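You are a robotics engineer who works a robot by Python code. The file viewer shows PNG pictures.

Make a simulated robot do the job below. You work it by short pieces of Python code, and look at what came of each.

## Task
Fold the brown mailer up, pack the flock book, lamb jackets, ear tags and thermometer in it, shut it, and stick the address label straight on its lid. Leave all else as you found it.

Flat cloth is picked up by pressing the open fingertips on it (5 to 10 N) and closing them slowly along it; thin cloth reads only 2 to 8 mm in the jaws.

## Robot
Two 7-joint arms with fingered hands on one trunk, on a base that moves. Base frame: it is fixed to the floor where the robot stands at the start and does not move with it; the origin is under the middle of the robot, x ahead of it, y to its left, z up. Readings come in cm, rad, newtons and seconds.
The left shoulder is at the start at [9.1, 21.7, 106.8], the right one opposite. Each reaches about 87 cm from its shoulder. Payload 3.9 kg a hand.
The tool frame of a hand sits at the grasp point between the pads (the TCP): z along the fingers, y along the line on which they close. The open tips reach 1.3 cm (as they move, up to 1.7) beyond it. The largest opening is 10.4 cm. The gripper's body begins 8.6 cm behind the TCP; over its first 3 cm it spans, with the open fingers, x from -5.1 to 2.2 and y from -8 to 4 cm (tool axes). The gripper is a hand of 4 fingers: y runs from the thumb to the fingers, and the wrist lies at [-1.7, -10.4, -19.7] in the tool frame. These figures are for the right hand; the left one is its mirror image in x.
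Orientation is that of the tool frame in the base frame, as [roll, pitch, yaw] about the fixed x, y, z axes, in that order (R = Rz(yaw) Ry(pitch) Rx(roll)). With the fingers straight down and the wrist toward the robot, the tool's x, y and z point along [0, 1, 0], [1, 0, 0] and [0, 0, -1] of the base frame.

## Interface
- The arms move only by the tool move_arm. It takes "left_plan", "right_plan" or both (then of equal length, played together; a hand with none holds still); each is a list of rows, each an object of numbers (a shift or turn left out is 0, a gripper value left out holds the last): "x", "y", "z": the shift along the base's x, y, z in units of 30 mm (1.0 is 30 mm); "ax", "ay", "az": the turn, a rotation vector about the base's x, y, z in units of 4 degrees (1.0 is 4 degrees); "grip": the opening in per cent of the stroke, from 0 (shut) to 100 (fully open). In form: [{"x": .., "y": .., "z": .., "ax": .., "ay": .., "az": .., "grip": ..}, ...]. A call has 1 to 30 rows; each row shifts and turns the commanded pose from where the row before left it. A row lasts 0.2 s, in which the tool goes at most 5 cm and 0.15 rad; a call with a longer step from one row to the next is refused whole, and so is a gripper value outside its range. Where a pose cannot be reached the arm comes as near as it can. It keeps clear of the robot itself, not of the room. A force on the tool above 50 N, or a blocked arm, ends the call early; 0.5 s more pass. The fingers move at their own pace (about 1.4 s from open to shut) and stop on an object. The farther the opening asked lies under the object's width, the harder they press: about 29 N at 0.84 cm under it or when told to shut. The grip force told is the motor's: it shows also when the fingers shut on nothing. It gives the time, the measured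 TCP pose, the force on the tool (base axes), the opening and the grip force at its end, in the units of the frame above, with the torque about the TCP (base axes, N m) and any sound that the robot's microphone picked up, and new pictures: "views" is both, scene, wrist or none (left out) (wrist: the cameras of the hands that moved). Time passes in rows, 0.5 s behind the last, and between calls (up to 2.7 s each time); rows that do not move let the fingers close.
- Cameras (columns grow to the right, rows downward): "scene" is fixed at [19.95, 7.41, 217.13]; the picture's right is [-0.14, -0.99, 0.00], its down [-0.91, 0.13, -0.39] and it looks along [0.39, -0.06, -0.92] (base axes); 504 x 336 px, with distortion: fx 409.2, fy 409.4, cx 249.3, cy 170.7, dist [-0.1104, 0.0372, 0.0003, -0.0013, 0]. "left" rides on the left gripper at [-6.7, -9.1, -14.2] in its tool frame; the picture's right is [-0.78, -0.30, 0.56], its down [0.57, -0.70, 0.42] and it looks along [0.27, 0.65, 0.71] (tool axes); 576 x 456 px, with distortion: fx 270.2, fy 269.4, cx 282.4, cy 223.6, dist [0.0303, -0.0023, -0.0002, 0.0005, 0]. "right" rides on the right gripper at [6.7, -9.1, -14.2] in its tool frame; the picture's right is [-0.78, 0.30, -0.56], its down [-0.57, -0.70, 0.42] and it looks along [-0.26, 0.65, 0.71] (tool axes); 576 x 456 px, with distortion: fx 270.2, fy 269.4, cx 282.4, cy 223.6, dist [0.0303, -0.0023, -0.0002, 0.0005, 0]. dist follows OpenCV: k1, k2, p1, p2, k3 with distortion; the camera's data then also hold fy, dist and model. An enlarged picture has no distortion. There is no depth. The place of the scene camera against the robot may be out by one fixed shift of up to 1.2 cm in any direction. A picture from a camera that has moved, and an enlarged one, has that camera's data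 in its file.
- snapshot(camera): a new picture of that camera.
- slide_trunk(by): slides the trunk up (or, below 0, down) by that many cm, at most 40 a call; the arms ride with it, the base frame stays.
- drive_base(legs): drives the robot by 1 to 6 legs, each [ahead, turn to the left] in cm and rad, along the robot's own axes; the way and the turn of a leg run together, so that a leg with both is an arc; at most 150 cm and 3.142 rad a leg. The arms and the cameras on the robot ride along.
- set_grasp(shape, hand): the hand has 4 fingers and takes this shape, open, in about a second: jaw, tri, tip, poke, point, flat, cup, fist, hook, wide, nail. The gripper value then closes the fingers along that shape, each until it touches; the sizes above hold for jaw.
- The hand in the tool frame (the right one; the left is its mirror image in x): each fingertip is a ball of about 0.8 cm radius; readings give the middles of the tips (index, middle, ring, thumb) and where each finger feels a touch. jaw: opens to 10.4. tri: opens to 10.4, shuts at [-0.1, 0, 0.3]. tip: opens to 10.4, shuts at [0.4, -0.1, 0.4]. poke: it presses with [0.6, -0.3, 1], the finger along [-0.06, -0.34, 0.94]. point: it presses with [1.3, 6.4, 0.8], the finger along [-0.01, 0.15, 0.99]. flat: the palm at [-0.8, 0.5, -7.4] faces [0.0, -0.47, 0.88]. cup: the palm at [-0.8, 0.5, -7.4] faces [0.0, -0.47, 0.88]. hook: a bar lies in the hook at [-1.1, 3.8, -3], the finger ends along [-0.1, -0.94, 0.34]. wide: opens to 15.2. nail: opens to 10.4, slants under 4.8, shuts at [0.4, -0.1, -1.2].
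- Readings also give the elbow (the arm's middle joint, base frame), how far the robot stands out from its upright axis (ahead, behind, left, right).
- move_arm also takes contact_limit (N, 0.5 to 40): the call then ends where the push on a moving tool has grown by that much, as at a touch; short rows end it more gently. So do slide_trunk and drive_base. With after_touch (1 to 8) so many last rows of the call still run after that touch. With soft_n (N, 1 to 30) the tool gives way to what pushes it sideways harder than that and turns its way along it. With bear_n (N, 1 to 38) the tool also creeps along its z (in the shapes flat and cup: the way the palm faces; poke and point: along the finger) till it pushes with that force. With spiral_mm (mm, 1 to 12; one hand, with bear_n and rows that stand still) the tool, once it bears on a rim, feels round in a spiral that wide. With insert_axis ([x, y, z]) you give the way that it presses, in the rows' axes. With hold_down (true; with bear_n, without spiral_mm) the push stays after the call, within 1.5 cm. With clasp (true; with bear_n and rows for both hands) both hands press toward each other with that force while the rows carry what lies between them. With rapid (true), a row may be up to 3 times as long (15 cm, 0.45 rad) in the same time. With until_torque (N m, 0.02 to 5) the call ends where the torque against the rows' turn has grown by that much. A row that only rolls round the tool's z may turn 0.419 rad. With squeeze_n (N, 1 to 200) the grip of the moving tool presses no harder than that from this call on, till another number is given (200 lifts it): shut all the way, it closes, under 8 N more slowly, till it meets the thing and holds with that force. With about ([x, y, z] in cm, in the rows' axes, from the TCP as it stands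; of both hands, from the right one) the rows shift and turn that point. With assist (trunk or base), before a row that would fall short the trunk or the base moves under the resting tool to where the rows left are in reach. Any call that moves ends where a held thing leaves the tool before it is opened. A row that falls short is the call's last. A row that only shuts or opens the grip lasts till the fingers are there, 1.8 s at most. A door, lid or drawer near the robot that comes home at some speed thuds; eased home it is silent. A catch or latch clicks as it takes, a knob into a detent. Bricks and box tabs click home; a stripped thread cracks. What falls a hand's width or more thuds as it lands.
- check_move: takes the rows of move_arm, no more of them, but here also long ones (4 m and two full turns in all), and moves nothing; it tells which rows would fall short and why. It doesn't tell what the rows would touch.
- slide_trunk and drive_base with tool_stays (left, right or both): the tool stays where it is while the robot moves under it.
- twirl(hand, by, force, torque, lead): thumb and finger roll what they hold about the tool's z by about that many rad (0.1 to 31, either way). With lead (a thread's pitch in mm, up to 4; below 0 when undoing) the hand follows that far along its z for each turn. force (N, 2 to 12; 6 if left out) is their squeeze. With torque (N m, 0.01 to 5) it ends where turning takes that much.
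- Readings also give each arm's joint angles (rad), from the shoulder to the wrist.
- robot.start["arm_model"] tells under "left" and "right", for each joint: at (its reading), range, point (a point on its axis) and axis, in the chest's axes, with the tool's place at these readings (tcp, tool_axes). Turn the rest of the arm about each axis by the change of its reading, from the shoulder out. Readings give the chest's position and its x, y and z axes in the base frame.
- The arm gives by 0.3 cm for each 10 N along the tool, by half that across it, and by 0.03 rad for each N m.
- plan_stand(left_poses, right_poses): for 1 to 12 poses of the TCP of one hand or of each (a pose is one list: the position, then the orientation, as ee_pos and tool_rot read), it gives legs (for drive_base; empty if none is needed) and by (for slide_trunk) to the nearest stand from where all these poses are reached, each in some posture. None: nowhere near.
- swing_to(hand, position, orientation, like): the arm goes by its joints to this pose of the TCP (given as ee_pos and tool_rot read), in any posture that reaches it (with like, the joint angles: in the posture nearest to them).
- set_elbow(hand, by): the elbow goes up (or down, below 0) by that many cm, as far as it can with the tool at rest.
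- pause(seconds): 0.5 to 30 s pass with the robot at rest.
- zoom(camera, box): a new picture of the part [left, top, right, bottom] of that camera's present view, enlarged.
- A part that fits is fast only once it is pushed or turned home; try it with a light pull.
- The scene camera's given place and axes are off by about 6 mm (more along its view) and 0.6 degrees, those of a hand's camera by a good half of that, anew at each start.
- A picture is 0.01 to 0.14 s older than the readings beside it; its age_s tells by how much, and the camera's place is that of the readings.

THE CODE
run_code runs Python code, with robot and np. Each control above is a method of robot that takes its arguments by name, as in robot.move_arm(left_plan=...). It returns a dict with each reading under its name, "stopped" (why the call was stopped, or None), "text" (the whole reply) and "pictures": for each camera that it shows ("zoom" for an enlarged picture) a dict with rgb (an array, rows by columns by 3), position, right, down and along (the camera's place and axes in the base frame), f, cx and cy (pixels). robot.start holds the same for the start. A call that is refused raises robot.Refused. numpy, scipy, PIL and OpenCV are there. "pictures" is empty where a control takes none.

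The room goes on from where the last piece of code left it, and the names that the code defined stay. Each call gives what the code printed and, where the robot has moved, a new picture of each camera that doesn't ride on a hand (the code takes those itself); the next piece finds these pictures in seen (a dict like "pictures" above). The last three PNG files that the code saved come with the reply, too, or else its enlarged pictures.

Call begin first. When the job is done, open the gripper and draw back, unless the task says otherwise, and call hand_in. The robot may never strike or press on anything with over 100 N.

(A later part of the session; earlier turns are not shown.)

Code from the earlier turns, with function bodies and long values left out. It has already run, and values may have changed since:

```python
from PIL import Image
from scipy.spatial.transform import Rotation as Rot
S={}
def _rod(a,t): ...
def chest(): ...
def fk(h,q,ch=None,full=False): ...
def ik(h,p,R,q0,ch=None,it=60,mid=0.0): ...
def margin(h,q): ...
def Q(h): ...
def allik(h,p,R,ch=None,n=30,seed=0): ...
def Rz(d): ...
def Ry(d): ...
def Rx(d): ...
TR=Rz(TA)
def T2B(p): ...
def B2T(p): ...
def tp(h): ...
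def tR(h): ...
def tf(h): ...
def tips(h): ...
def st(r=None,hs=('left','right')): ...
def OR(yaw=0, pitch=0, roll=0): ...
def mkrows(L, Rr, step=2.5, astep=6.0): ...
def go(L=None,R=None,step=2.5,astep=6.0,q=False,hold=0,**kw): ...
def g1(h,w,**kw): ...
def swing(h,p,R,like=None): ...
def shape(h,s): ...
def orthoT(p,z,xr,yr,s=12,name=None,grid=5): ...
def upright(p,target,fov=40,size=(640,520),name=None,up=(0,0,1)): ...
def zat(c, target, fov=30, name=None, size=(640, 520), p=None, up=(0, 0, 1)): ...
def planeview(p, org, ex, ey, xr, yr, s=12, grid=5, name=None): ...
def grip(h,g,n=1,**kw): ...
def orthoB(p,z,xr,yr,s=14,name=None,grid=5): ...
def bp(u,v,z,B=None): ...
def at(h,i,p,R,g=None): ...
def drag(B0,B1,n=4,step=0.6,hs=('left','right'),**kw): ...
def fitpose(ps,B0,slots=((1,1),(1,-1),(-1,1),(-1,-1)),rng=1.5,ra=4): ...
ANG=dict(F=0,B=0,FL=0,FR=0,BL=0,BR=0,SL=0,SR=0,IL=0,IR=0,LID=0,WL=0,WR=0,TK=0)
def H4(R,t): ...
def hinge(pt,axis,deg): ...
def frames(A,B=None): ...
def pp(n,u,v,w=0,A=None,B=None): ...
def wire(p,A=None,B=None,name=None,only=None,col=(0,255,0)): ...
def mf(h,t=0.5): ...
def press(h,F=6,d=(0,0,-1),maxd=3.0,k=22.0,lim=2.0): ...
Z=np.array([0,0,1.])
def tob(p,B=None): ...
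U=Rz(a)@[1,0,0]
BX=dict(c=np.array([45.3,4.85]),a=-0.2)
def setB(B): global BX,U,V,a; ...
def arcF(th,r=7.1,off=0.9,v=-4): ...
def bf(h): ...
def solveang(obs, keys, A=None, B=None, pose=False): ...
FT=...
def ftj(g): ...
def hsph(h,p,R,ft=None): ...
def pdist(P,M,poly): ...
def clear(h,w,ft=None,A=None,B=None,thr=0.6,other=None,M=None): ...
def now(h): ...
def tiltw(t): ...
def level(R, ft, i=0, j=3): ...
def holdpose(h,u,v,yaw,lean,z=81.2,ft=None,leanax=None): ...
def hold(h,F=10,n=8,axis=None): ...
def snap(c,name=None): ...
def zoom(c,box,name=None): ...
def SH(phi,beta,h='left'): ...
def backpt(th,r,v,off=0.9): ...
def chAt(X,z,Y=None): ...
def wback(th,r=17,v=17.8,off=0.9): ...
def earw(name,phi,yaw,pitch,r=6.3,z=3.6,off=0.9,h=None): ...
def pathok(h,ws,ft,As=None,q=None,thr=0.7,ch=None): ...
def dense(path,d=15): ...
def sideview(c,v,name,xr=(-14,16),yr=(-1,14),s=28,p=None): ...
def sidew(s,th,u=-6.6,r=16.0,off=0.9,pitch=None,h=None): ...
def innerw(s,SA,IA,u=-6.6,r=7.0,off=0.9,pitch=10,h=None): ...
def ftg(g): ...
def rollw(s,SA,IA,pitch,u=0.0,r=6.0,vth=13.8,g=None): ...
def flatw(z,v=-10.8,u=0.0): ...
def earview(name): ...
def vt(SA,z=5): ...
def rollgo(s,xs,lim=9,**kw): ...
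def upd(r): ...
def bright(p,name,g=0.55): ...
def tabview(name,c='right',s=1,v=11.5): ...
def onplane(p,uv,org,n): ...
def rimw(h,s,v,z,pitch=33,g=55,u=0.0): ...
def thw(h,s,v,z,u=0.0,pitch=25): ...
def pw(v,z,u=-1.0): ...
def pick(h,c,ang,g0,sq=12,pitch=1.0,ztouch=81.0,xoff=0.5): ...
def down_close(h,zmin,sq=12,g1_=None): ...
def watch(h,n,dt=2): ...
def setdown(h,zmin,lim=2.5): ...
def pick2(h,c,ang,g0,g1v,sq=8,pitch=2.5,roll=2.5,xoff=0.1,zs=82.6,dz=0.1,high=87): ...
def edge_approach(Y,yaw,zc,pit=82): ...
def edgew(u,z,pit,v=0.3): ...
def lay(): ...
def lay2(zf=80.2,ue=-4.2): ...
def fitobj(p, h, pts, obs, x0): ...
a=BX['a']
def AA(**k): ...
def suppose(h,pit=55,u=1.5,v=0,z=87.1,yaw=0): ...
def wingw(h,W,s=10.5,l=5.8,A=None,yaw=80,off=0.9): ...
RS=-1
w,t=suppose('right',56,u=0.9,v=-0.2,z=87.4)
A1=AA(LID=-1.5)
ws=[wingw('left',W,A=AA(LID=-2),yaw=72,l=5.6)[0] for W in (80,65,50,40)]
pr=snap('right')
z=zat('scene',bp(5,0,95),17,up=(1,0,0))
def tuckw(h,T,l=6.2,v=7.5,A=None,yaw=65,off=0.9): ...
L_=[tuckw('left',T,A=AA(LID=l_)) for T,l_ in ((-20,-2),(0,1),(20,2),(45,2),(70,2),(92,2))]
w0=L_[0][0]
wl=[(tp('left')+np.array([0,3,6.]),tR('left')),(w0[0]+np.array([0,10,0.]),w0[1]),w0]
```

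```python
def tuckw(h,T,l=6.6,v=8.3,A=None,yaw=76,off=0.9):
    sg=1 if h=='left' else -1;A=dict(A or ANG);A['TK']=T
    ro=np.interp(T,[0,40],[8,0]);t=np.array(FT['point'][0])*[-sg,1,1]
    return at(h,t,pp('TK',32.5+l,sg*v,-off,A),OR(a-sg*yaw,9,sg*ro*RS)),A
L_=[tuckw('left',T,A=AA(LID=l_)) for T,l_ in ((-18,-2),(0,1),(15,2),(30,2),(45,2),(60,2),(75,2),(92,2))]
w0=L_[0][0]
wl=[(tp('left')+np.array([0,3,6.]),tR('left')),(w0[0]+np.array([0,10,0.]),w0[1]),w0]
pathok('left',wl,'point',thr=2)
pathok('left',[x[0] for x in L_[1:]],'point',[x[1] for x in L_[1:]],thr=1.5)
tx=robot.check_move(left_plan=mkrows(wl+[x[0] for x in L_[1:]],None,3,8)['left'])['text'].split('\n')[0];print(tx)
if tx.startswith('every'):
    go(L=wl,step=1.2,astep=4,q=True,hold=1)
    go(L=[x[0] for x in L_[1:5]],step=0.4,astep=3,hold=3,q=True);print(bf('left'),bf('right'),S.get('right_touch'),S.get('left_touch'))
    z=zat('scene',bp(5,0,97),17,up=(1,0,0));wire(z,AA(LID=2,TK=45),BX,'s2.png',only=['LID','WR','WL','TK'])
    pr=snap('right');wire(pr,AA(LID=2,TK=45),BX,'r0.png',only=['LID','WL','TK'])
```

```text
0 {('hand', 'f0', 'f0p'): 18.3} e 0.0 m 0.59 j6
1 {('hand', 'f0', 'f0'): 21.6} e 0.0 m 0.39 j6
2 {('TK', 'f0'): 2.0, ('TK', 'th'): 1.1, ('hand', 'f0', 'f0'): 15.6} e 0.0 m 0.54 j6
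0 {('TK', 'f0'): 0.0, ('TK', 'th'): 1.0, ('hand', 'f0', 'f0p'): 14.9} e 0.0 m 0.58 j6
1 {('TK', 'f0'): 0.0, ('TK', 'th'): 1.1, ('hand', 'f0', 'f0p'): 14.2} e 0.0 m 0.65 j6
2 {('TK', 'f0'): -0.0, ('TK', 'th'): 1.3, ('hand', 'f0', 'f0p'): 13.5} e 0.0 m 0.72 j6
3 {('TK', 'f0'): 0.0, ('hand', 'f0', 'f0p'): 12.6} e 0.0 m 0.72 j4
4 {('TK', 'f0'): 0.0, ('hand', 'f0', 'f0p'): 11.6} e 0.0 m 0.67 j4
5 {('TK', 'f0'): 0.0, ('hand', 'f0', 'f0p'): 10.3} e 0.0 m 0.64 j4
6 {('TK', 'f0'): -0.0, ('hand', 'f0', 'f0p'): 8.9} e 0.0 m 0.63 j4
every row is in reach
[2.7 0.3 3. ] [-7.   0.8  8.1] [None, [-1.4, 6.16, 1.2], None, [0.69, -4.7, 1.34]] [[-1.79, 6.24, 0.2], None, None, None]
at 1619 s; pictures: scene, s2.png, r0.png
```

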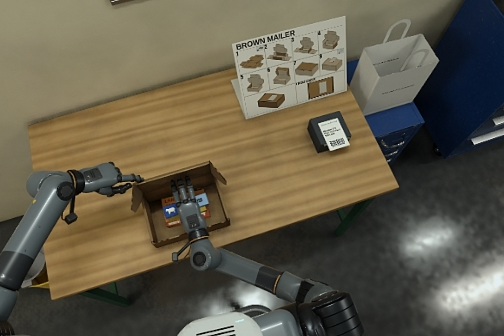

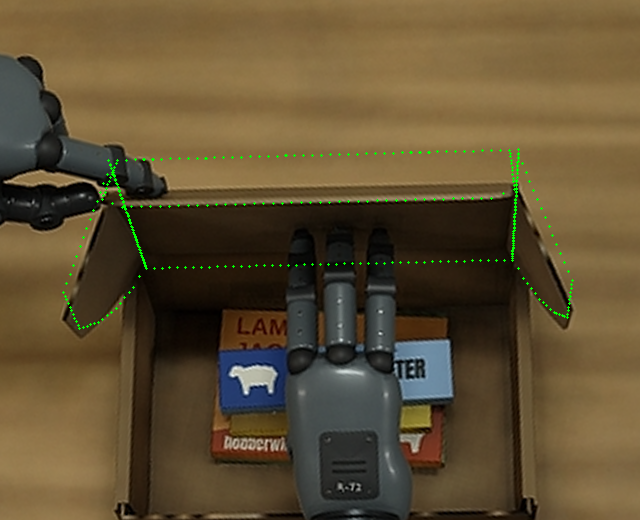

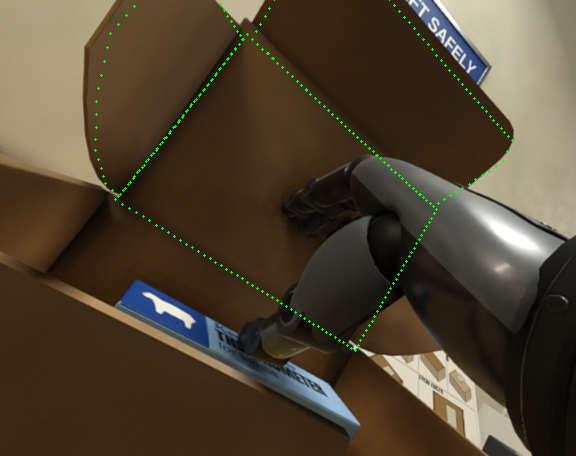

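```python
st();print([tob(x) for x in tips('right')],S['right_fingertips'])
print(clear('right',(tp('right'),tR('right')),None,A=AA(LID=5,TK=95),thr=3))
print([tob(x) for x in tips('left')])
```

```text
L p [ 50.83  16.66 108.51] rpy [ -0.  -9. -76.] F [2.7 0.4 3.1] open 9.64 gF 0.1 qm 0.72(j4)
R p [50.6   1.6  90.45] rpy [  0. -57.   0.] F [-7.8  1.   8.1] open 8.92 gF 0.0 qm 0.59(j2)
[array([ 7.26,  1.05, 95.2 ]), array([ 7.36, -1.28, 95.22]), array([ 7.06, -3.65, 95.43]), array([ 1.68,  0.02, 86.82])] [[1.25, 5.9, 0.34], [-1.08, 5.97, 0.4], [-3.45, 5.98, 0.02], [0.22, -4.17, 0.27]]
{('F', 'wrist'): 2.0, ('LID', 'f0'): -0.1, ('LID', 'f1'): -0.2, ('LID', 'f2'): 0.1}
[array([  4.23,   8.42, 109.73]), array([  4.7 ,  16.63, 113.92]), array([  6.37,  17.54, 114.41]), array([  2.77,  11.91, 111.59])]
at 1619 s; pictures: none, as the robot has not moved
```

```python
L_=[tuckw('left',T,A=AA(LID=l_),l=6.3) for T,l_ in ((48,6),(62,6),(77,5),(91,4))]
go(L=[x[0] for x in L_],step=0.4,astep=3,hold=3,q=True);print(bf('left'),bf('right'),S.get('right_touch'),S.get('left_touch'))
print([tob(x) for x in tips('right')])
pr=snap('right');wire(pr,AA(LID=4,TK=91),BX,'r0.png',only=['LID','WL','TK'])
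L_=[tuckw('left',T,A=AA(LID=l_),l=6.3) for T,l_ in ((77,3),(60,1),(40,0))]
go(L=[x[0] for x in L_],step=0.5,astep=3,hold=3,q=True);print(bf('left'),bf('right'))
pr=snap('right');wire(pr,AA(LID=1,TK=66),BX,'r1.png',only=['LID','WL','TK'])
z=zat('scene',bp(5,0,95),17,up=(1,0,0));wire(z,AA(LID=1,TK=66),BX,'s2.png',only=['LID','WR','WL','TK'])
```

```text
[-0.5  1.3  2.3] [ 2.4  0.7 10. ] [None, None, None, [0.29, -7.39, 0.4]] [[-1.29, 6.18, 0.53], None, None, None]
[array([ 7.51,  1.21, 96.88]), array([ 7.6 , -1.12, 96.88]), array([ 7.25, -3.56, 97.1 ]), array([ 0.28,  0.03, 86.9 ])]
[ 0.4 -0.  -0.4] [ 0.6  0.5 10.1]
at 1630 s; pictures: scene, r0.png, r1.png, s2.png
```

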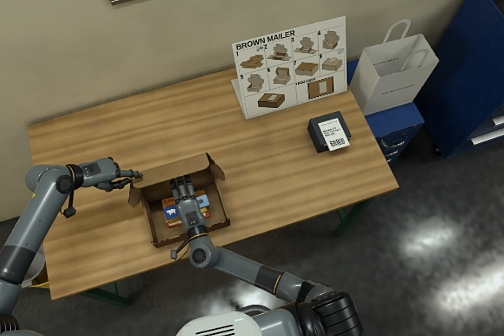

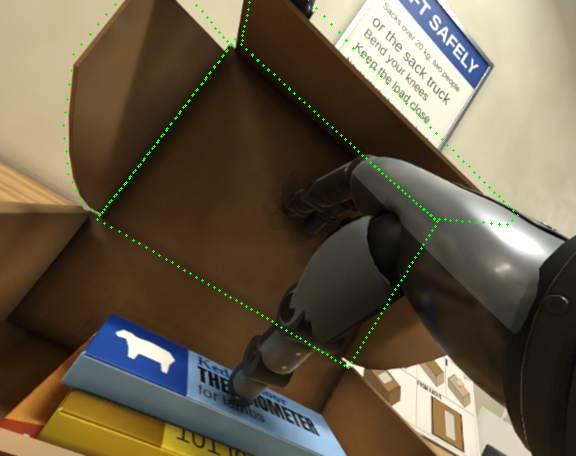

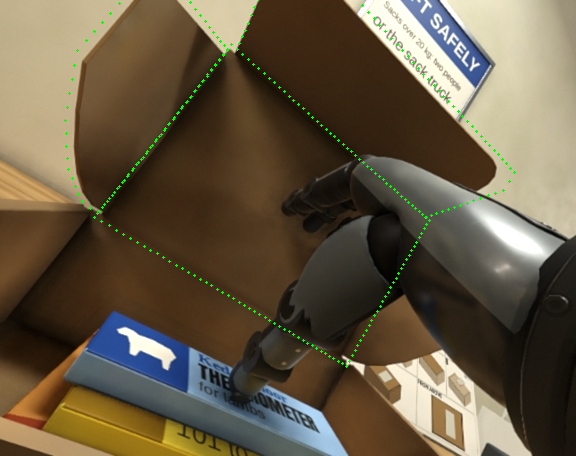

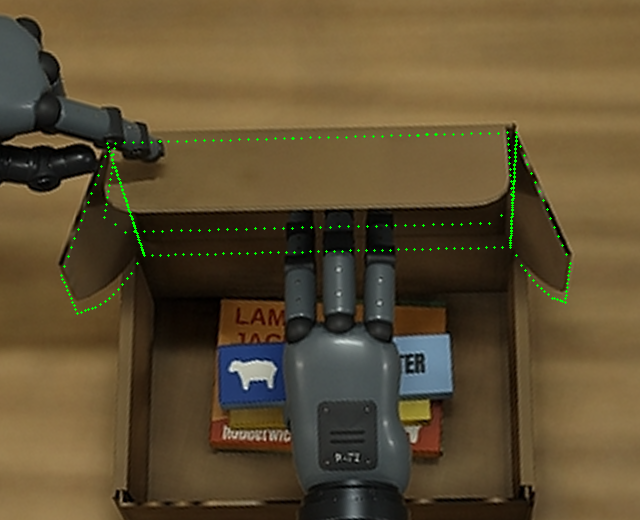

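```python
ANG.update(LID=-2,TK=60)
wl=[(tp('left')+np.array([0,2,2.]),tR('left')),(bp(0,28,108),OR(a-70,15)),(bp(-3,28,102),OR(a-70,25))]
wr=[(tp('right')+Z*1.5-U*1,tR('right')),(bp(-4,0,96),OR(a,48)),(bp(-8,-12,98),OR(a+10,35))]
for w in wr: print(clear('right',w,None,thr=2))
rows=mkrows(wl,wr,3,8);print(robot.check_move(left_plan=rows['left'],right_plan=rows['right'])['text'].split('\n')[:2])
go(L=wl,R=wr,step=1.2,astep=4,hold=2)
pr=snap('right');wire(pr,ANG,BX,'r0.png')
pl=snap('left');wire(pl,ANG,BX,'l0.png')
```

```text
{('LID', 'f0'): 1.6, ('LID', 'f1'): 1.5, ('LID', 'f2'): 1.8}
{('F', 'th'): 2.0}
{}
['every row is in reach', 'left fingertips at the last pose, as now bent (base frame): [[56.5, 42.4, 104.7], [54.3, 51.1, 106.8], [55.7, 52.5, 107.1], [54.0, 45.6, 105.6]]']
  | left_mean force: [-0.02, 0.02, 0.12]
  | right_mean force: [-0.03, -0.1, 0.04]
L p [ 43.78  29.82 101.87] rpy [ -0. -25. -70.] F [ 0.8 -0.1  0.1] open 0.02 gF 0.0 qm 0.11(j5)
R p [ 38.95 -10.41  97.55] rpy [ -0. -35.  10.] F [ 0.2  0.8 -0.1] open 9.72 gF 0.1 qm 0.29(j4)
at 1638 s; pictures: scene, r0.png, l0.png
```

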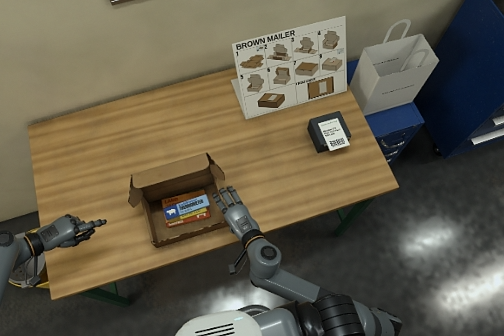

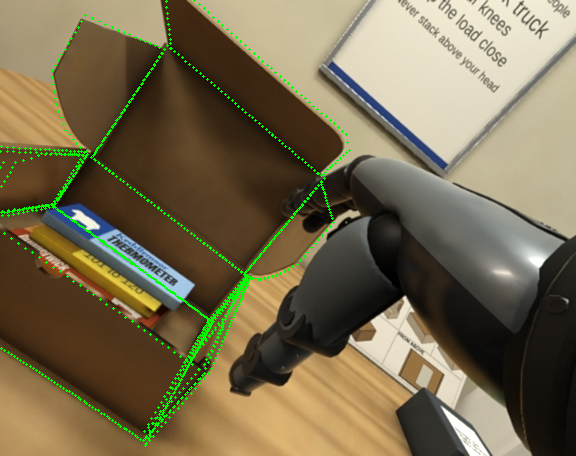

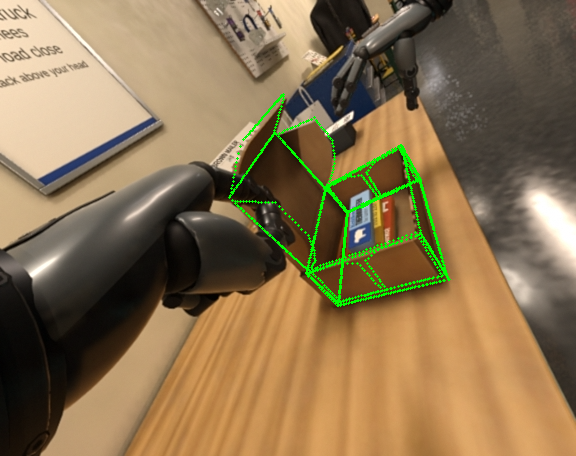

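```python
def cornerw(h,th,W=94,phi=30,s=11.0,l=5.0,g=47,ds=0.0,back=0.0):
    sg=1 if h=='left' else -1
    A=AA(LID=th-ANG['B']);A['WL']=A['WR']=W
    M=frames(A)['LID'];sv,vv,dv=M[:3,0],M[:3,1],M[:3,2];I=-sg*vv
    ft=ftg(g)*[-sg,1,1];t=ft[3];f=(ft[0]+ft[1])/2;Ln=np.linalg.norm(f-t)
    al=np.arccos(min(1,(l+0.95)/Ln))
    y=-dv*np.cos(al)+I*np.sin(al);z0=I*np.cos(al)+dv*np.sin(al)
    z=z0*np.cos(np.radians(phi))-sv*np.sin(np.radians(phi));R=np.c_[np.cross(y,z),y,z]
    yy=(f-t)/Ln;ax=np.cross(yy,[0,1,0]);R=R@Rot.from_rotvec(ax).as_matrix()
    P=(M@[16.4+s-ds,sg*(11.8+l*np.cos(np.radians(W))+0.95),l-back,1])[:3]
    return (P-R@t,R,None),A,al
print(np.degrees(cornerw('right',90)[2]))
for h in('right','left'):
  for phi in (0,25,45,60):
    w=cornerw(h,86,phi=phi)[0];sols=allik(h,T2B(w[0]),TR@w[1],n=25)[:3]
    for q in sols:
        q0=q.copy();o=[]
        for th in (86,100,115,130,146):
            w=cornerw(h,th,phi=phi)[0];q,e=ik(h,T2B(w[0]),TR@w[1],q,None,80,0.3);o.append('%.1f/%.2f(j%d)'%(e,margin(h,q).min(),margin(h,q).argmin()+1))
        print(h,phi,q0.round(1),o)
print(Q('left'),Q('right'))
```

```text
14.011858913343351
right 0 [ 0.8  0.9 -1.5  1.3  0.6  0.8  2.2] ['0.0/0.84(j7)', '0.0/1.07(j7)', '0.0/0.98(j6)', '0.0/0.82(j6)', '0.0/0.59(j6)']
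right 0 [ 0.3  0.3  0.   1.3  1.8 -1.1  0.2] ['0.0/0.69(j2)', '0.0/0.65(j2)', '0.0/0.61(j2)', '0.0/0.58(j2)', '0.0/0.40(j6)']
right 0 [ 1.2  0.9 -1.9  1.  -2.3 -1.  -0.8] ['0.0/0.58(j5)', '0.0/0.58(j5)', '0.0/0.57(j5)', '0.0/0.54(j5)', '0.0/0.41(j6)']
right 25 [ 0.3  0.5 -0.2  1.6  1.5 -1.   0.3] ['0.0/0.92(j4)', '0.0/0.80(j4)', '0.0/0.75(j4)', '0.0/0.67(j2)', '0.0/0.57(j2)']
right 25 [ 1.   1.1 -1.7  1.5  0.5  0.5  2.1] ['0.0/0.89(j3)', '0.0/0.86(j4)', '0.0/0.83(j4)', '0.0/0.89(j4)', '0.0/1.05(j4)']
right 25 [ 1.5  1.  -2.1  1.3 -2.4 -0.7 -0.9] ['0.0/0.46(j3)', '0.0/0.55(j5)', '0.0/0.58(j5)', '0.0/0.58(j5)', '0.0/0.53(j5)']
right 45 [ 0.4  0.6 -0.3  1.7  1.2 -1.   0.5] ['0.0/0.77(j4)', '0.0/0.59(j4)', '0.0/0.51(j4)', '0.0/0.60(j4)', '0.0/0.75(j4)']
right 45 [ 1.4  1.2 -2.   1.7  0.6  0.2  1.9] ['0.0/0.58(j3)', '0.0/0.58(j4)', '0.0/0.56(j4)', '0.0/0.63(j4)', '0.0/0.78(j4)']
right 45 [ 1.8  0.9 -2.3  1.4 -2.4 -0.5 -1. ] ['0.0/0.22(j3)', '0.0/0.55(j3)', '0.0/0.69(j5)', '0.0/0.50(j7)', '0.0/0.26(j7)']
right 60 [ 0.5  0.7 -0.5  1.8  1.  -1.   0.6] ['0.0/0.68(j4)', '0.0/0.50(j4)', '0.0/0.47(j4)', '0.0/0.57(j4)', '0.0/0.70(j4)']
right 60 [ 0.9  1.1 -1.1  1.9  1.2 -0.6  0.9] ['0.0/0.66(j4)', '0.0/0.50(j4)', '0.0/0.47(j4)', '0.0/0.57(j4)', '0.0/0.70(j4)']
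right 60 [ 0.8  1.  -1.   1.5 -1.5  0.6 -2.9] ['0.0/0.14(j7)', '0.0/0.32(j7)', '0.0/0.45(j5)', '0.0/0.32(j5)', '0.0/0.03(j7)']
left 0 [ 0.8  1.  -1.5  1.2  0.5  0.9  2.2] ['0.0/0.78(j7)', '0.0/1.02(j7)', '0.0/0.90(j6)', '0.0/0.74(j6)', '0.0/0.50(j6)']
left 0 [ 0.3  0.3  0.1  1.3  1.8 -1.2  0.1] ['0.0/0.71(j2)', '0.0/0.67(j2)', '0.0/0.64(j2)', '0.0/0.50(j6)', '0.0/0.32(j6)']
left 0 [ 1.2  0.9 -1.9  1.  -2.3 -1.1 -0.8] ['0.0/0.54(j5)', '0.0/0.55(j5)', '0.0/0.54(j5)', '0.0/0.52(j5)', '0.0/0.34(j6)']
left 25 [ 0.3  0.5 -0.1  1.5  1.6 -1.1  0.3] ['0.0/0.95(j2)', '0.0/0.84(j4)', '0.0/0.79(j4)', '0.0/0.68(j2)', '0.0/0.59(j2)']
left 25 [ 1.   1.1 -1.6  1.5  0.4  0.6  2.1] ['0.0/0.86(j7)', '0.0/0.92(j4)', '0.0/0.88(j4)', '0.0/0.93(j4)', '0.0/1.08(j6)']
left 25 [ 1.5  1.  -2.1  1.2 -2.4 -0.8 -0.9] ['0.0/0.44(j5)', '0.0/0.49(j5)', '0.0/0.53(j5)', '0.0/0.54(j5)', '0.0/0.51(j5)']
left 45 [ 0.4  0.7 -0.4  1.7  1.4 -1.   0.4] ['0.0/0.79(j4)', '0.0/0.61(j4)', '0.0/0.52(j4)', '0.0/0.53(j4)', '0.0/0.58(j2)']
left 45 [ 1.3  1.2 -1.9  1.6  0.4  0.3  2.1] ['0.0/0.62(j3)', '0.0/0.63(j4)', '0.0/0.57(j4)', '0.0/0.63(j4)', '0.0/0.79(j4)']
left 45 [ 1.8  1.  -2.4  1.4 -2.4 -0.5 -1. ] ['0.0/0.20(j3)', '0.0/0.50(j3)', '0.0/0.63(j5)', '0.0/0.58(j7)', '0.0/0.33(j7)']
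left 60 [ 0.4  0.8 -0.4  1.8  1.1 -1.   0.5] ['0.0/0.69(j4)', '0.0/0.50(j4)', '0.0/0.47(j4)', '0.0/0.57(j4)', '0.0/0.71(j4)']
left 60 [ 0.7  1.1 -0.8  1.8  1.3 -0.7  0.7] ['0.0/0.68(j4)', '0.0/0.50(j4)', '0.0/0.47(j4)', '0.0/0.57(j4)', '0.0/0.71(j4)']
left 60 [ 1.7  1.2 -2.2  1.8  1.1  0.1  1.4] ['0.0/0.67(j4)', '0.0/0.50(j4)', '0.0/0.47(j4)', '0.0/0.57(j4)', '0.0/0.71(j4)']
[ 0.5   1.6  -0.74  1.73  2.75 -0.89 -1.54] [-0.29  0.64 -0.72  2.23 -0.83 -0.7   1.19]
at 1638 s; pictures: none, as the robot has not moved
```

```python
go(L=[(bp(-3,36,102),OR(a-60,30))],R=[(bp(-8,-24,99),OR(a+20,30)),(bp(-3,-36,102),OR(a+50,35))],step=2,astep=5)
shape('left','tri');shape('right','tri');upd(robot.move_arm(left_plan=[{'grip':52.}],right_plan=[{'grip':52.}]))
TRI={h:np.array(S[h+'_fingertips']) for h in('left','right')};print(TRI)
def cornerw(h,th,W=94,phi=30,s=11.0,l=5.0,ds=0.0,back=0.0,out=0.0):
    sg=1 if h=='left' else -1
    A=AA(LID=th-ANG['B']);A['WL']=A['WR']=W
    M=frames(A)['LID'];sv,vv,dv=M[:3,0],M[:3,1],M[:3,2];I=-sg*vv
    ft=TRI[h];t=ft[3];f=(ft[0]+ft[1])/2;Ln=np.linalg.norm(f-t)
    al=np.arccos(min(1,(l+1.15)/Ln))
    y=-dv*np.cos(al)+I*np.sin(al);z0=I*np.cos(al)+dv*np.sin(al)
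    z=z0*np.cos(np.radians(phi))-sv*np.sin(np.radians(phi));R=np.c_[np.cross(y,z),y,z]
    yy=(f-t)/Ln;ax=np.cross(yy,[0,1,0]);R=R@Rot.from_rotvec(ax).as_matrix()
    P=(M@[16.4+s-ds,sg*(11.8+l*np.cos(np.radians(W))+0.95+out),l-back,1])[:3]
    return (P-R@t,R,None),A,al
def lidco(p,th): return (np.linalg.inv(frames(AA(LID=th-ANG['B']))['LID'])@np.r_[p,1])[:3]-[16.4,0,0]
for h in('left','right'):
    w,A,al=cornerw(h,86);print(h,np.degrees(al),[lidco(w[0]+w[1]@t,86) for t in TRI[h]],clear(h,w,None,A,thr=1.2))
    w=cornerw(h,86,out=9,back=0.6)[0]
    print(robot.check_move(**{h+'_plan':mkrows(*(([w],None) if h=='left' else (None,[w])),3,8)[h]})['text'].split('\n')[0],Q(h))
```

```text
L p [ 43.8   37.77 102.09] rpy [  0. -30. -60.] F [ 1.1  0.7 -0.6] open 0.02 gF 0.0 qm 0.17(j5)
R p [ 43.86 -34.   101.88] rpy [ -0. -35.  50.] F [0.1 0.2 0.3] open 9.72 gF 0.0 qm 0.83(j4)
{'left': array([[-1.02,  3.53,  0.38],
       [ 1.11,  3.48,  0.41],
       [ 3.02, -0.74, -5.38],
       [ 0.06, -3.49,  0.32]]), 'right': array([[ 1.03,  3.51,  0.43],
       [-1.08,  3.45,  0.45],
       [-3.  , -0.71, -5.4 ],
       [ 0.08, -3.46,  0.31]])}
left 28.460377901588902 [array([11.93,  8.6 , -0.93]), array([10.07,  9.54, -1.37]), array([11.3 , 16.79, -0.43]), array([11. , 12.4,  5. ])] {('LID', 'f0'): 0.0, ('LID', 'f1'): 0.5, ('WL', 'th'): 0.0}
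every row is in reach [ 0.02  1.49 -0.21  1.59  2.69 -0.98 -1.54]
right 27.636240336410232 [array([11.92, -8.72, -0.92]), array([10.08, -9.65, -1.38]), array([ 11.25, -16.92,  -0.4 ]), array([ 11. , -12.4,   5. ])] {('LID', 'f0'): 0.0, ('LID', 'f1'): 0.5, ('WR', 'th'): 0.0}
every row is in reach [-0.23  1.38 -0.28  1.68 -0.19  0.71  1.2 ]
at 1647 s; pictures: scene
```

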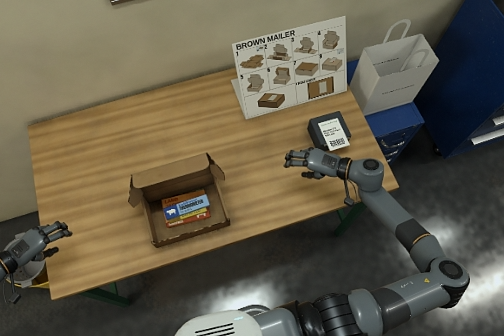

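```python
go(L=cornerw('left',86,out=8,back=0.6)[0],R=cornerw('right',86,out=8,back=0.6)[0],step=1.5,astep=4,hold=1)
print(Q('left'),Q('right'))
W_={h:[cornerw(h,86,back=0.3)[0]]+[cornerw(h,th)[0] for th in (95,105,115,125,135,146)] for h in('left','right')}
rows=mkrows(W_['left'],W_['right'],3,8);print(robot.check_move(left_plan=rows['left'],right_plan=rows['right'])['text'].split('\n')[:2])
pr=snap('right');wire(pr,ANG,BX,'r0.png')
pl=snap('left');wire(pl,ANG,BX,'l0.png')
```

```text
L p [54.8  20.82 99.73] rpy [-62.   3. -28.] F [-0.6 -0.1  0.1] open 5.42 gF 0.0 qm 0.52(j5)
R p [ 54.91 -17.31  99.76] rpy [62.  2. 27.] F [ 1.   0.3 -0.5] open 5.37 gF 0.1 qm 0.51(j7)
[ 0.8   0.89 -0.72  0.99  2.34 -1.23 -0.24] [ 0.85  0.9  -1.23  0.88 -0.3   1.1   2.49]
['every row is in reach', 'left fingertips at the last pose, as now bent (base frame): [[60.3, 29.3, 95.8], [61.9, 30.6, 95.2], [59.1, 37.4, 95.1], [57.0, 32.6, 90.3]]']
at 1651 s; pictures: scene, r0.png, l0.png
```

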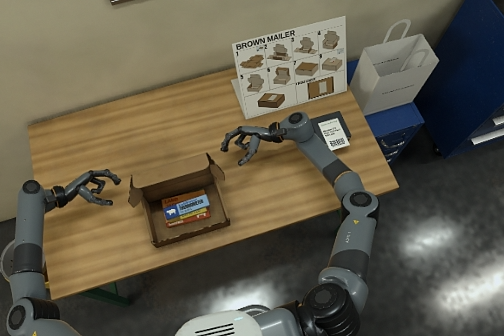

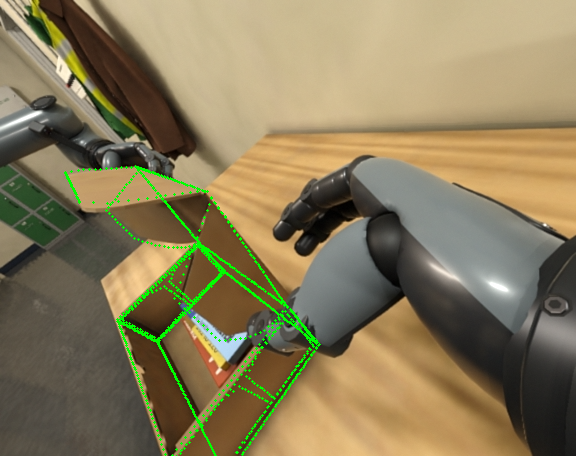

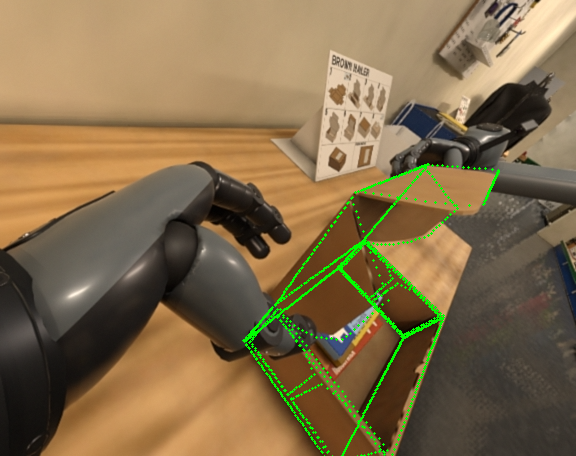

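```python
def both(lst,**kw): return go(L=[cornerw('left',**k)[0] for k in lst],R=[cornerw('right',**k)[0] for k in lst],**kw)
both([dict(th=86,out=3,back=0.6,W=95),dict(th=86,back=0.3,W=95)],step=0.5,astep=3,q=True,hold=1)
both([dict(th=93,W=95),dict(th=100,W=95)],step=0.3,astep=1.5,q=True,hold=3);print(bf('left'),bf('right'),S.get('left_touch'),S.get('right_touch'))
A2=AA(LID=12,WL=95,WR=95)
z=zat('scene',bp(3,0,93),15,'s1.png',up=(1,0,0))
pr=snap('right');wire(pr,A2,BX,'r0.png')
pl=snap('left');wire(pl,A2,BX,'l0.png')
```

```text
[-0.3  0.9  0.2] [ 1.  -0.9  0.6] [None, None, None, [-0.32, -3.23, 0.93]] [[1.12, 2.6, 0.67], None, None, [0.3, -2.8, 0.89]]
at 1659 s; pictures: scene, s1.png, r0.png, l0.png
```

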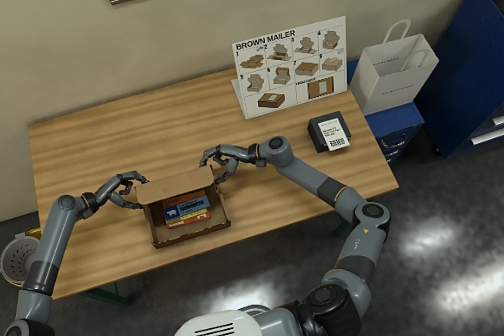

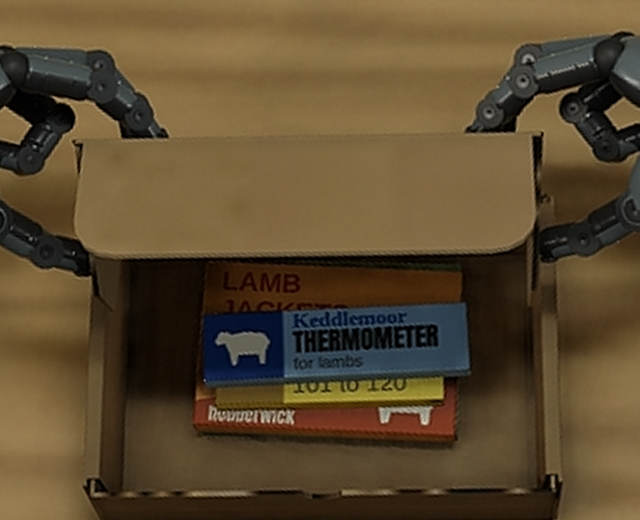

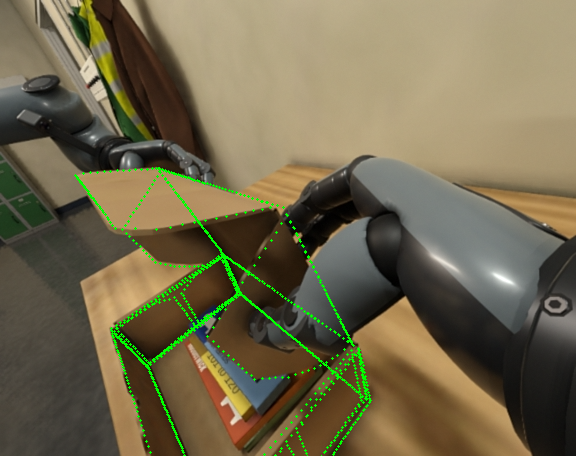

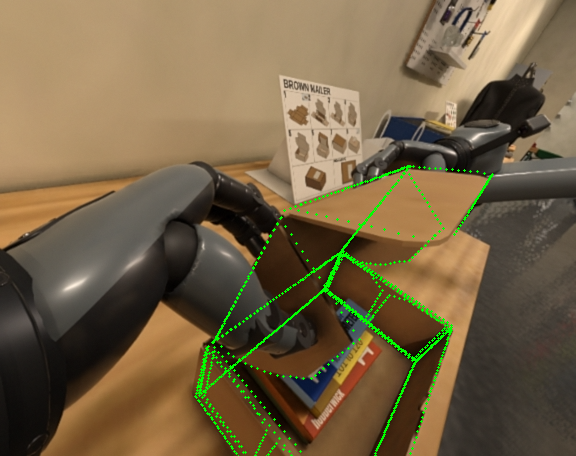

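```python
zl=zat('left',bp(2,11.5,93),50,up=(0,0,1));wire(zl,A2,BX,'l0.png',only=['WL','LID','ML','SL','IL'])
zr=zat('right',bp(2,-11.5,93),50,up=(0,0,1));wire(zr,A2,BX,'r0.png',only=['WR','LID','MR','SR','IR'])
z=zat('scene',bp(3,11.5,93),5,up=(1,0,0),size=(400,500));z2=zat('scene',bp(3,-11.5,93),5,up=(1,0,0),size=(400,500))
Image.fromarray(np.hstack([z['rgb'],z2['rgb']]).astype(np.uint8)).save('s1.png')
print([lidco(t,100) for t in tips('left')],[lidco(t,100) for t in tips('right')])
```

```text
[array([11.98,  8.32, -1.01]), array([10.12,  9.27, -1.45]), array([11.39, 16.52, -0.52]), array([11.16, 12.18,  4.95])] [array([12.02, -8.66, -0.82]), array([10.29, -9.64, -1.17]), array([ 11.48, -16.92,  -0.57]), array([ 11.03, -12.23,   4.76])]
at 1659 s; pictures: l0.png, r0.png, s1.png
```

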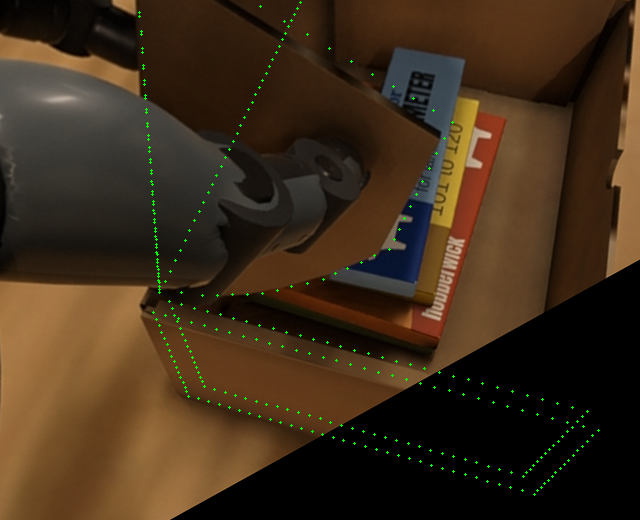

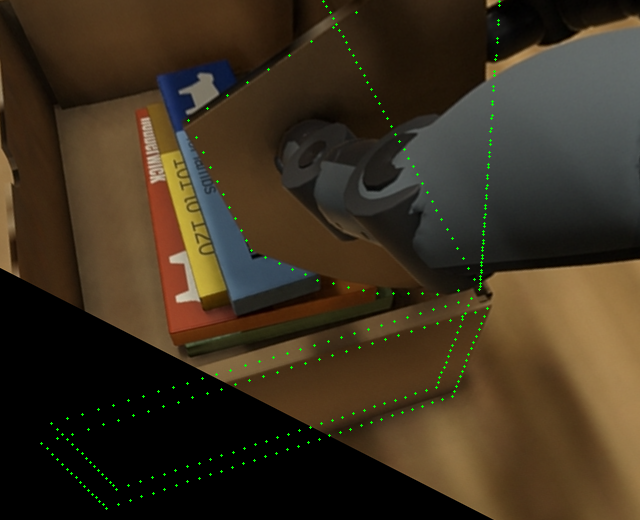

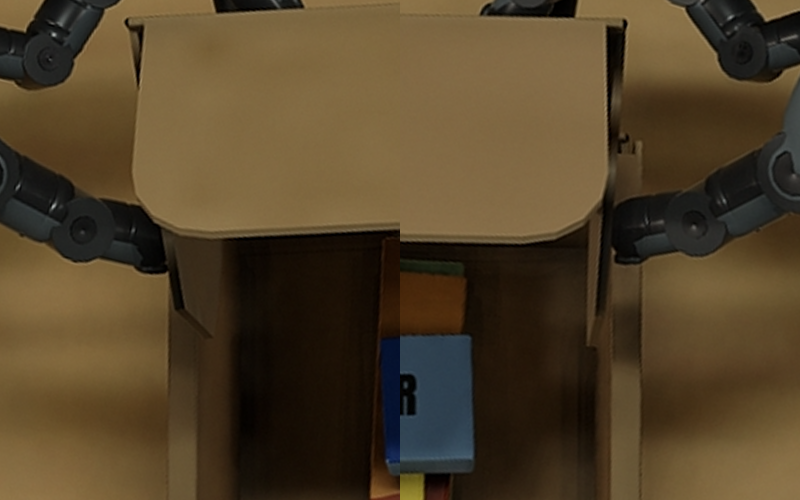

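```python
for th in (109,117,125):
    both([dict(th=th,W=94.5)],step=0.3,astep=1.5,q=True,hold=3);print(th,bf('left'),bf('right'),[t is not None for t in S.get('left_touch') or []],[t is not None for t in S.get('right_touch') or []])
    if max(np.abs(bf('left')).max(),np.abs(bf('right')).max())>5: break
A2=AA(LID=th-88,WL=94,WR=94)
z=zat('scene',bp(3,0,93),15,'s1.png',up=(1,0,0))
pr=snap('right');wire(pr,A2,BX,'r0.png')
pl=snap('left');wire(pl,A2,BX,'l0.png')
```

```text
109 [0.  1.1 0.7] [ 0.7 -0.5  0.9] [False, False, False, True] [True, False, False, True]
117 [-0.7  1.   0.1] [ 1.2 -1.1  0.8] [False, False, False, True] [True, False, False, True]
125 [1.6 1.6 1. ] [ 0.2 -1.6  0.6] [True, False, False, True] [True, False, False, True]
at 1665 s; pictures: scene, s1.png, r0.png, l0.png
```

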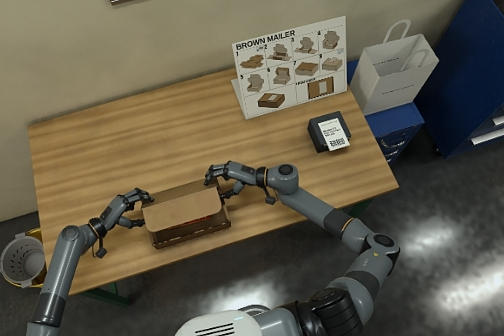

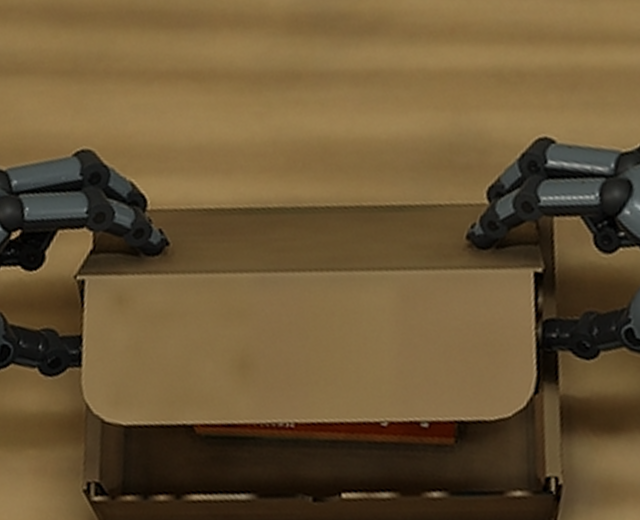

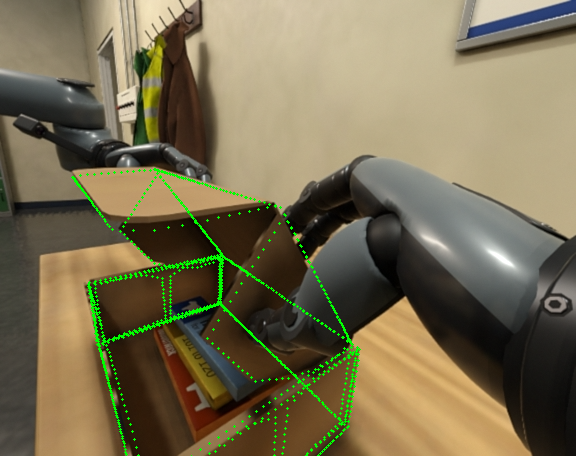

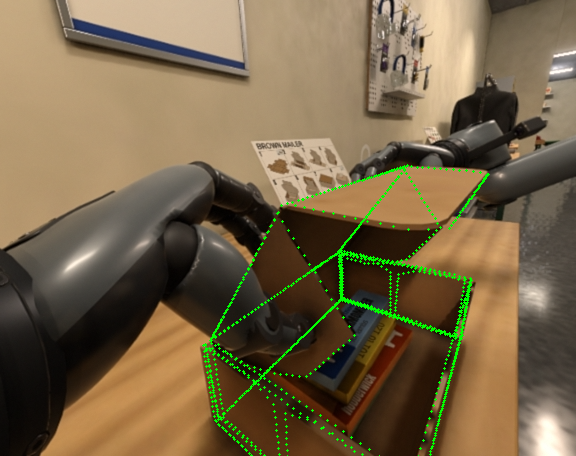

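```python
for th in (134,142):
    both([dict(th=th,W=93.5)],step=0.3,astep=1.5,q=True,hold=3);print(th,bf('left'),bf('right'),[t is not None for t in S.get('left_touch') or []],[t is not None for t in S.get('right_touch') or []])
    if max(np.abs(bf('left')).max(),np.abs(bf('right')).max())>5: break
A2=AA(LID=th-88,WL=93,WR=93)
z=zat('scene',bp(0,0,90),15,'s1.png',up=(1,0,0))
pr=snap('right');wire(pr,A2,BX,'r0.png',only=['WR','TK','F','LID'])
pl=snap('left');wire(pl,A2,BX,'l0.png',only=['WL','TK','F','LID'])
```

```text
134 [0.4 0.4 0.7] [ 0.9 -0.8  0.8] [True, False, False, True] [True, False, False, True]
142 [1.2 1.6 1.5] [ 0.6 -0.7 -0.3] [True, False, False, True] [False, False, False, True]
at 1669 s; pictures: scene, s1.png, r0.png, l0.png
```

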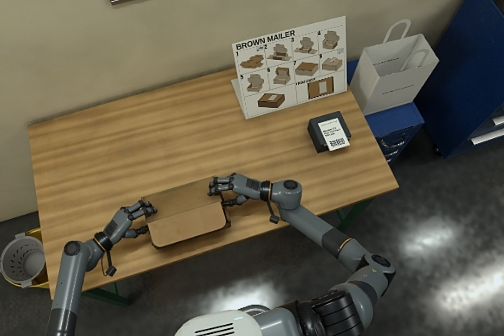

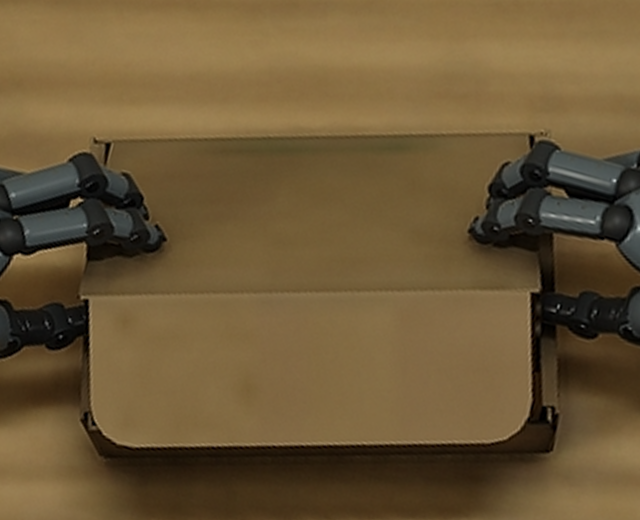

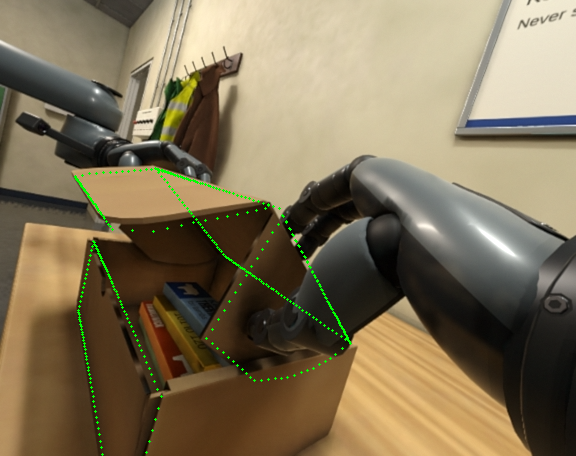

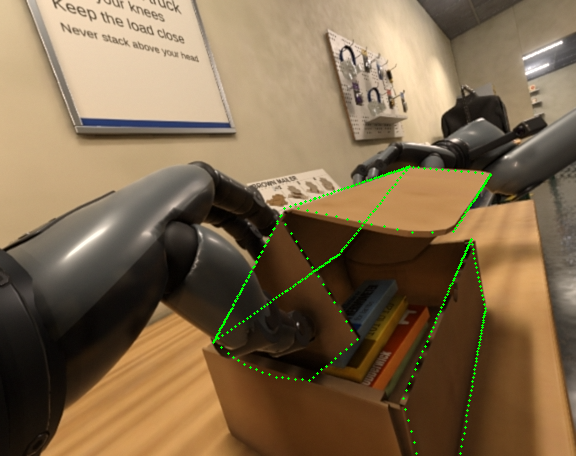

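```python
both([dict(th=142,W=93.5,out=1.8)],step=0.3,q=True,hold=2);print(bf('left'),bf('right'),[t is not None for t in S.get('left_touch') or []])
w=cornerw('right',142,out=8,back=1.0)[0]
go(R=[w,(w[0]+np.array([-2,-5,4.]),w[1])],step=1,q=True);print(bf('left'))
shape('right','point')
ANG.update(LID=54,WL=90,WR=90,TK=58)
def tuck2(th,T,l=5.5,v=-2,yaw=35,pit=40,off=0.95):
    A=AA(LID=th-ANG['B'],TK=T);t=np.array(FT['point'][0])
    return at('right',t,pp('TK',32.5+l,v,-off,A),OR(a+yaw,pit)),A
L_=[tuck2(*k) for k in ((142,35),(142,58),(143,80),(145,106),(152,106,5.0),(158,104,4.2))]
pathok('right',[x[0] for x in L_],'point',[x[1] for x in L_],thr=1.5)
w0=L_[0][0];wr=[(w0[0]+np.array([0,-16,5.]),OR(a+45,40)),w0]
print(robot.check_move(right_plan=mkrows(None,wr+[x[0] for x in L_[1:]],3,8)['right'])['text'].split('\n')[0])
zl=zat('left',bp(-6,8,92),50,up=(0,0,1));wire(zl,ANG,BX,'l0.png',only=['WL','TK','F','LID'])
```

```text
[0.3 0.2 0.4] [0.2 0.  0.3] [True, False, False, False]
[ 1.1 -0.8  0.8]
0 {('TK', 'f0'): 0.0, ('TK', 'f1p'): 0.2, ('TK', 'f1'): 0.1, ('TK', 'f2p'): -0.1, ('TK', 'f2'): -0.2, ('TK', 'th'): 0.7, ('hand', 'f0', 'f0'): 14.1} e 0.0 m 0.38 j4
1 {('TK', 'f0'): 0.0, ('TK', 'f1p'): 1.1, ('TK', 'f1'): 1.1, ('TK', 'f2p'): 0.5, ('TK', 'f2'): 0.5, ('hand', 'f0', 'f0'): 13.8} e 0.0 m 0.44 j4
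2 {('TK', 'f0'): 0.1, ('TK', 'f2p'): 1.0, ('TK', 'f2'): 1.0, ('hand', 'f0', 'f0'): 13.5} e 0.0 m 0.51 j4
3 {('TK', 'f0'): 0.0, ('TK', 'f2p'): 1.3, ('TK', 'f2'): 1.3, ('hand', 'f0', 'f0'): 13.0} e 0.0 m 0.60 j4
4 {('TK', 'f0'): 0.0, ('TK', 'f2p'): 1.4, ('TK', 'f2'): 1.4, ('hand', 'f0', 'f0'): 13.6} e 0.0 m 0.64 j4
5 {('F', 'f0'): 1.1, ('F', 'f2p'): 1.3, ('F', 'f2'): 1.3, ('TK', 'f0'): 0.0, ('TK', 'f2p'): 1.4, ('TK', 'f2'): 1.4, ('hand', 'f0', 'f0'): 14.0} e 0.0 m 0.65 j4
every row is in reach
at 1676 s; pictures: scene, l0.png
```

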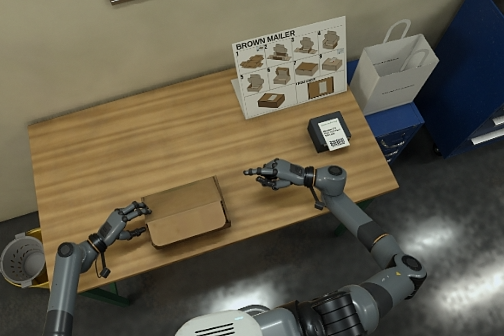

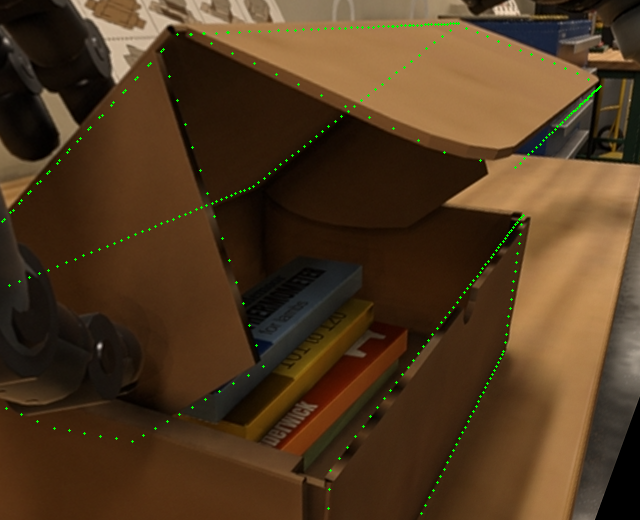

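```python
L_=[tuck2(142,42,l=6.2,pit=26,yaw=28),tuck2(142,58,l=6.2,pit=29,yaw=28),tuck2(142,70,l=6.0,pit=32,yaw=28),tuck2(142,82,l=5.8,pit=35,yaw=28),tuck2(142,95,l=5.5,pit=38,yaw=28)]
w0=L_[0][0];wr=[(w0[0]+np.array([0,-16,4.]),OR(a+40,32)),(w0[0]+Z*2,w0[1]),w0]
pathok('right',wr,'point',thr=1.5)
tx=robot.check_move(right_plan=mkrows(None,wr+[x[0] for x in L_[1:]],3,8)['right'])['text'].split('\n')[0];print(tx)
if tx.startswith('every'):
    go(R=wr,step=1.2,astep=4,q=True,hold=1)
    for x in L_[1:]:
        go(R=x[0],step=0.3,astep=2,q=True,hold=3);print(x[1]['TK'],bf('right'),bf('left'),[t is not None for t in S.get('left_touch') or []])
    zl=zat('left',bp(-6,8,92),50,up=(0,0,1));wire(zl,L_[-1][1],BX,'l0.png',only=['WL','TK','F','LID'])
```

```text
0 {('hand', 'f0', 'f0'): 29.1} e 0.0 m 0.24 j4
1 {('hand', 'f0', 'f0'): 14.9} e 0.0 m 0.10 j4
2 {('hand', 'f0', 'f0'): 14.5} e 0.0 m 0.17 j4
every row is in reach
58 [-0.1  0.2  1. ] [ 0.5 -0.4  0.4] [True, False, False, False]
70 [-1.2  0.3  0.8] [ 0.  -0.   0.1] []
82 [-2.1 -0.5  2. ] [ 0.1  0.  -0.5] []
95 [-1.8 -0.3  1.9] [ 0.2  0.  -0.1] []
at 1691 s; pictures: scene, l0.png
```

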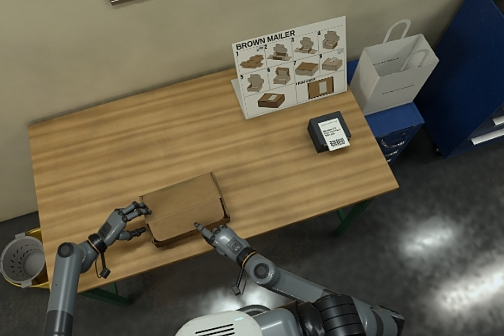

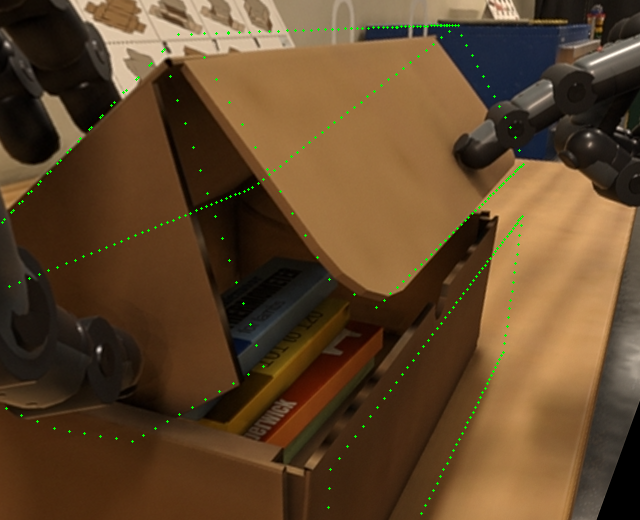

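```python
go(R=[(tp('right')+np.array([-2,0,1.5]),),(tp('right')+np.array([-3,-6,6.]),)],step=0.5,q=True,hold=1)
w=(tp('left')+np.array([1,2,1.5]),tR('left'));go(L=[w,(w[0]+np.array([0,4,1.5]),w[1])],step=0.5,q=True,hold=2)
pl=snap('left','l0.png');pr=snap('right','r0.png')
zl=zat('left',bp(-3,8,90),60,'l1.png',up=(0,0,1))
```

```text
at 1699 s; pictures: scene, l0.png, r0.png, l1.png
```

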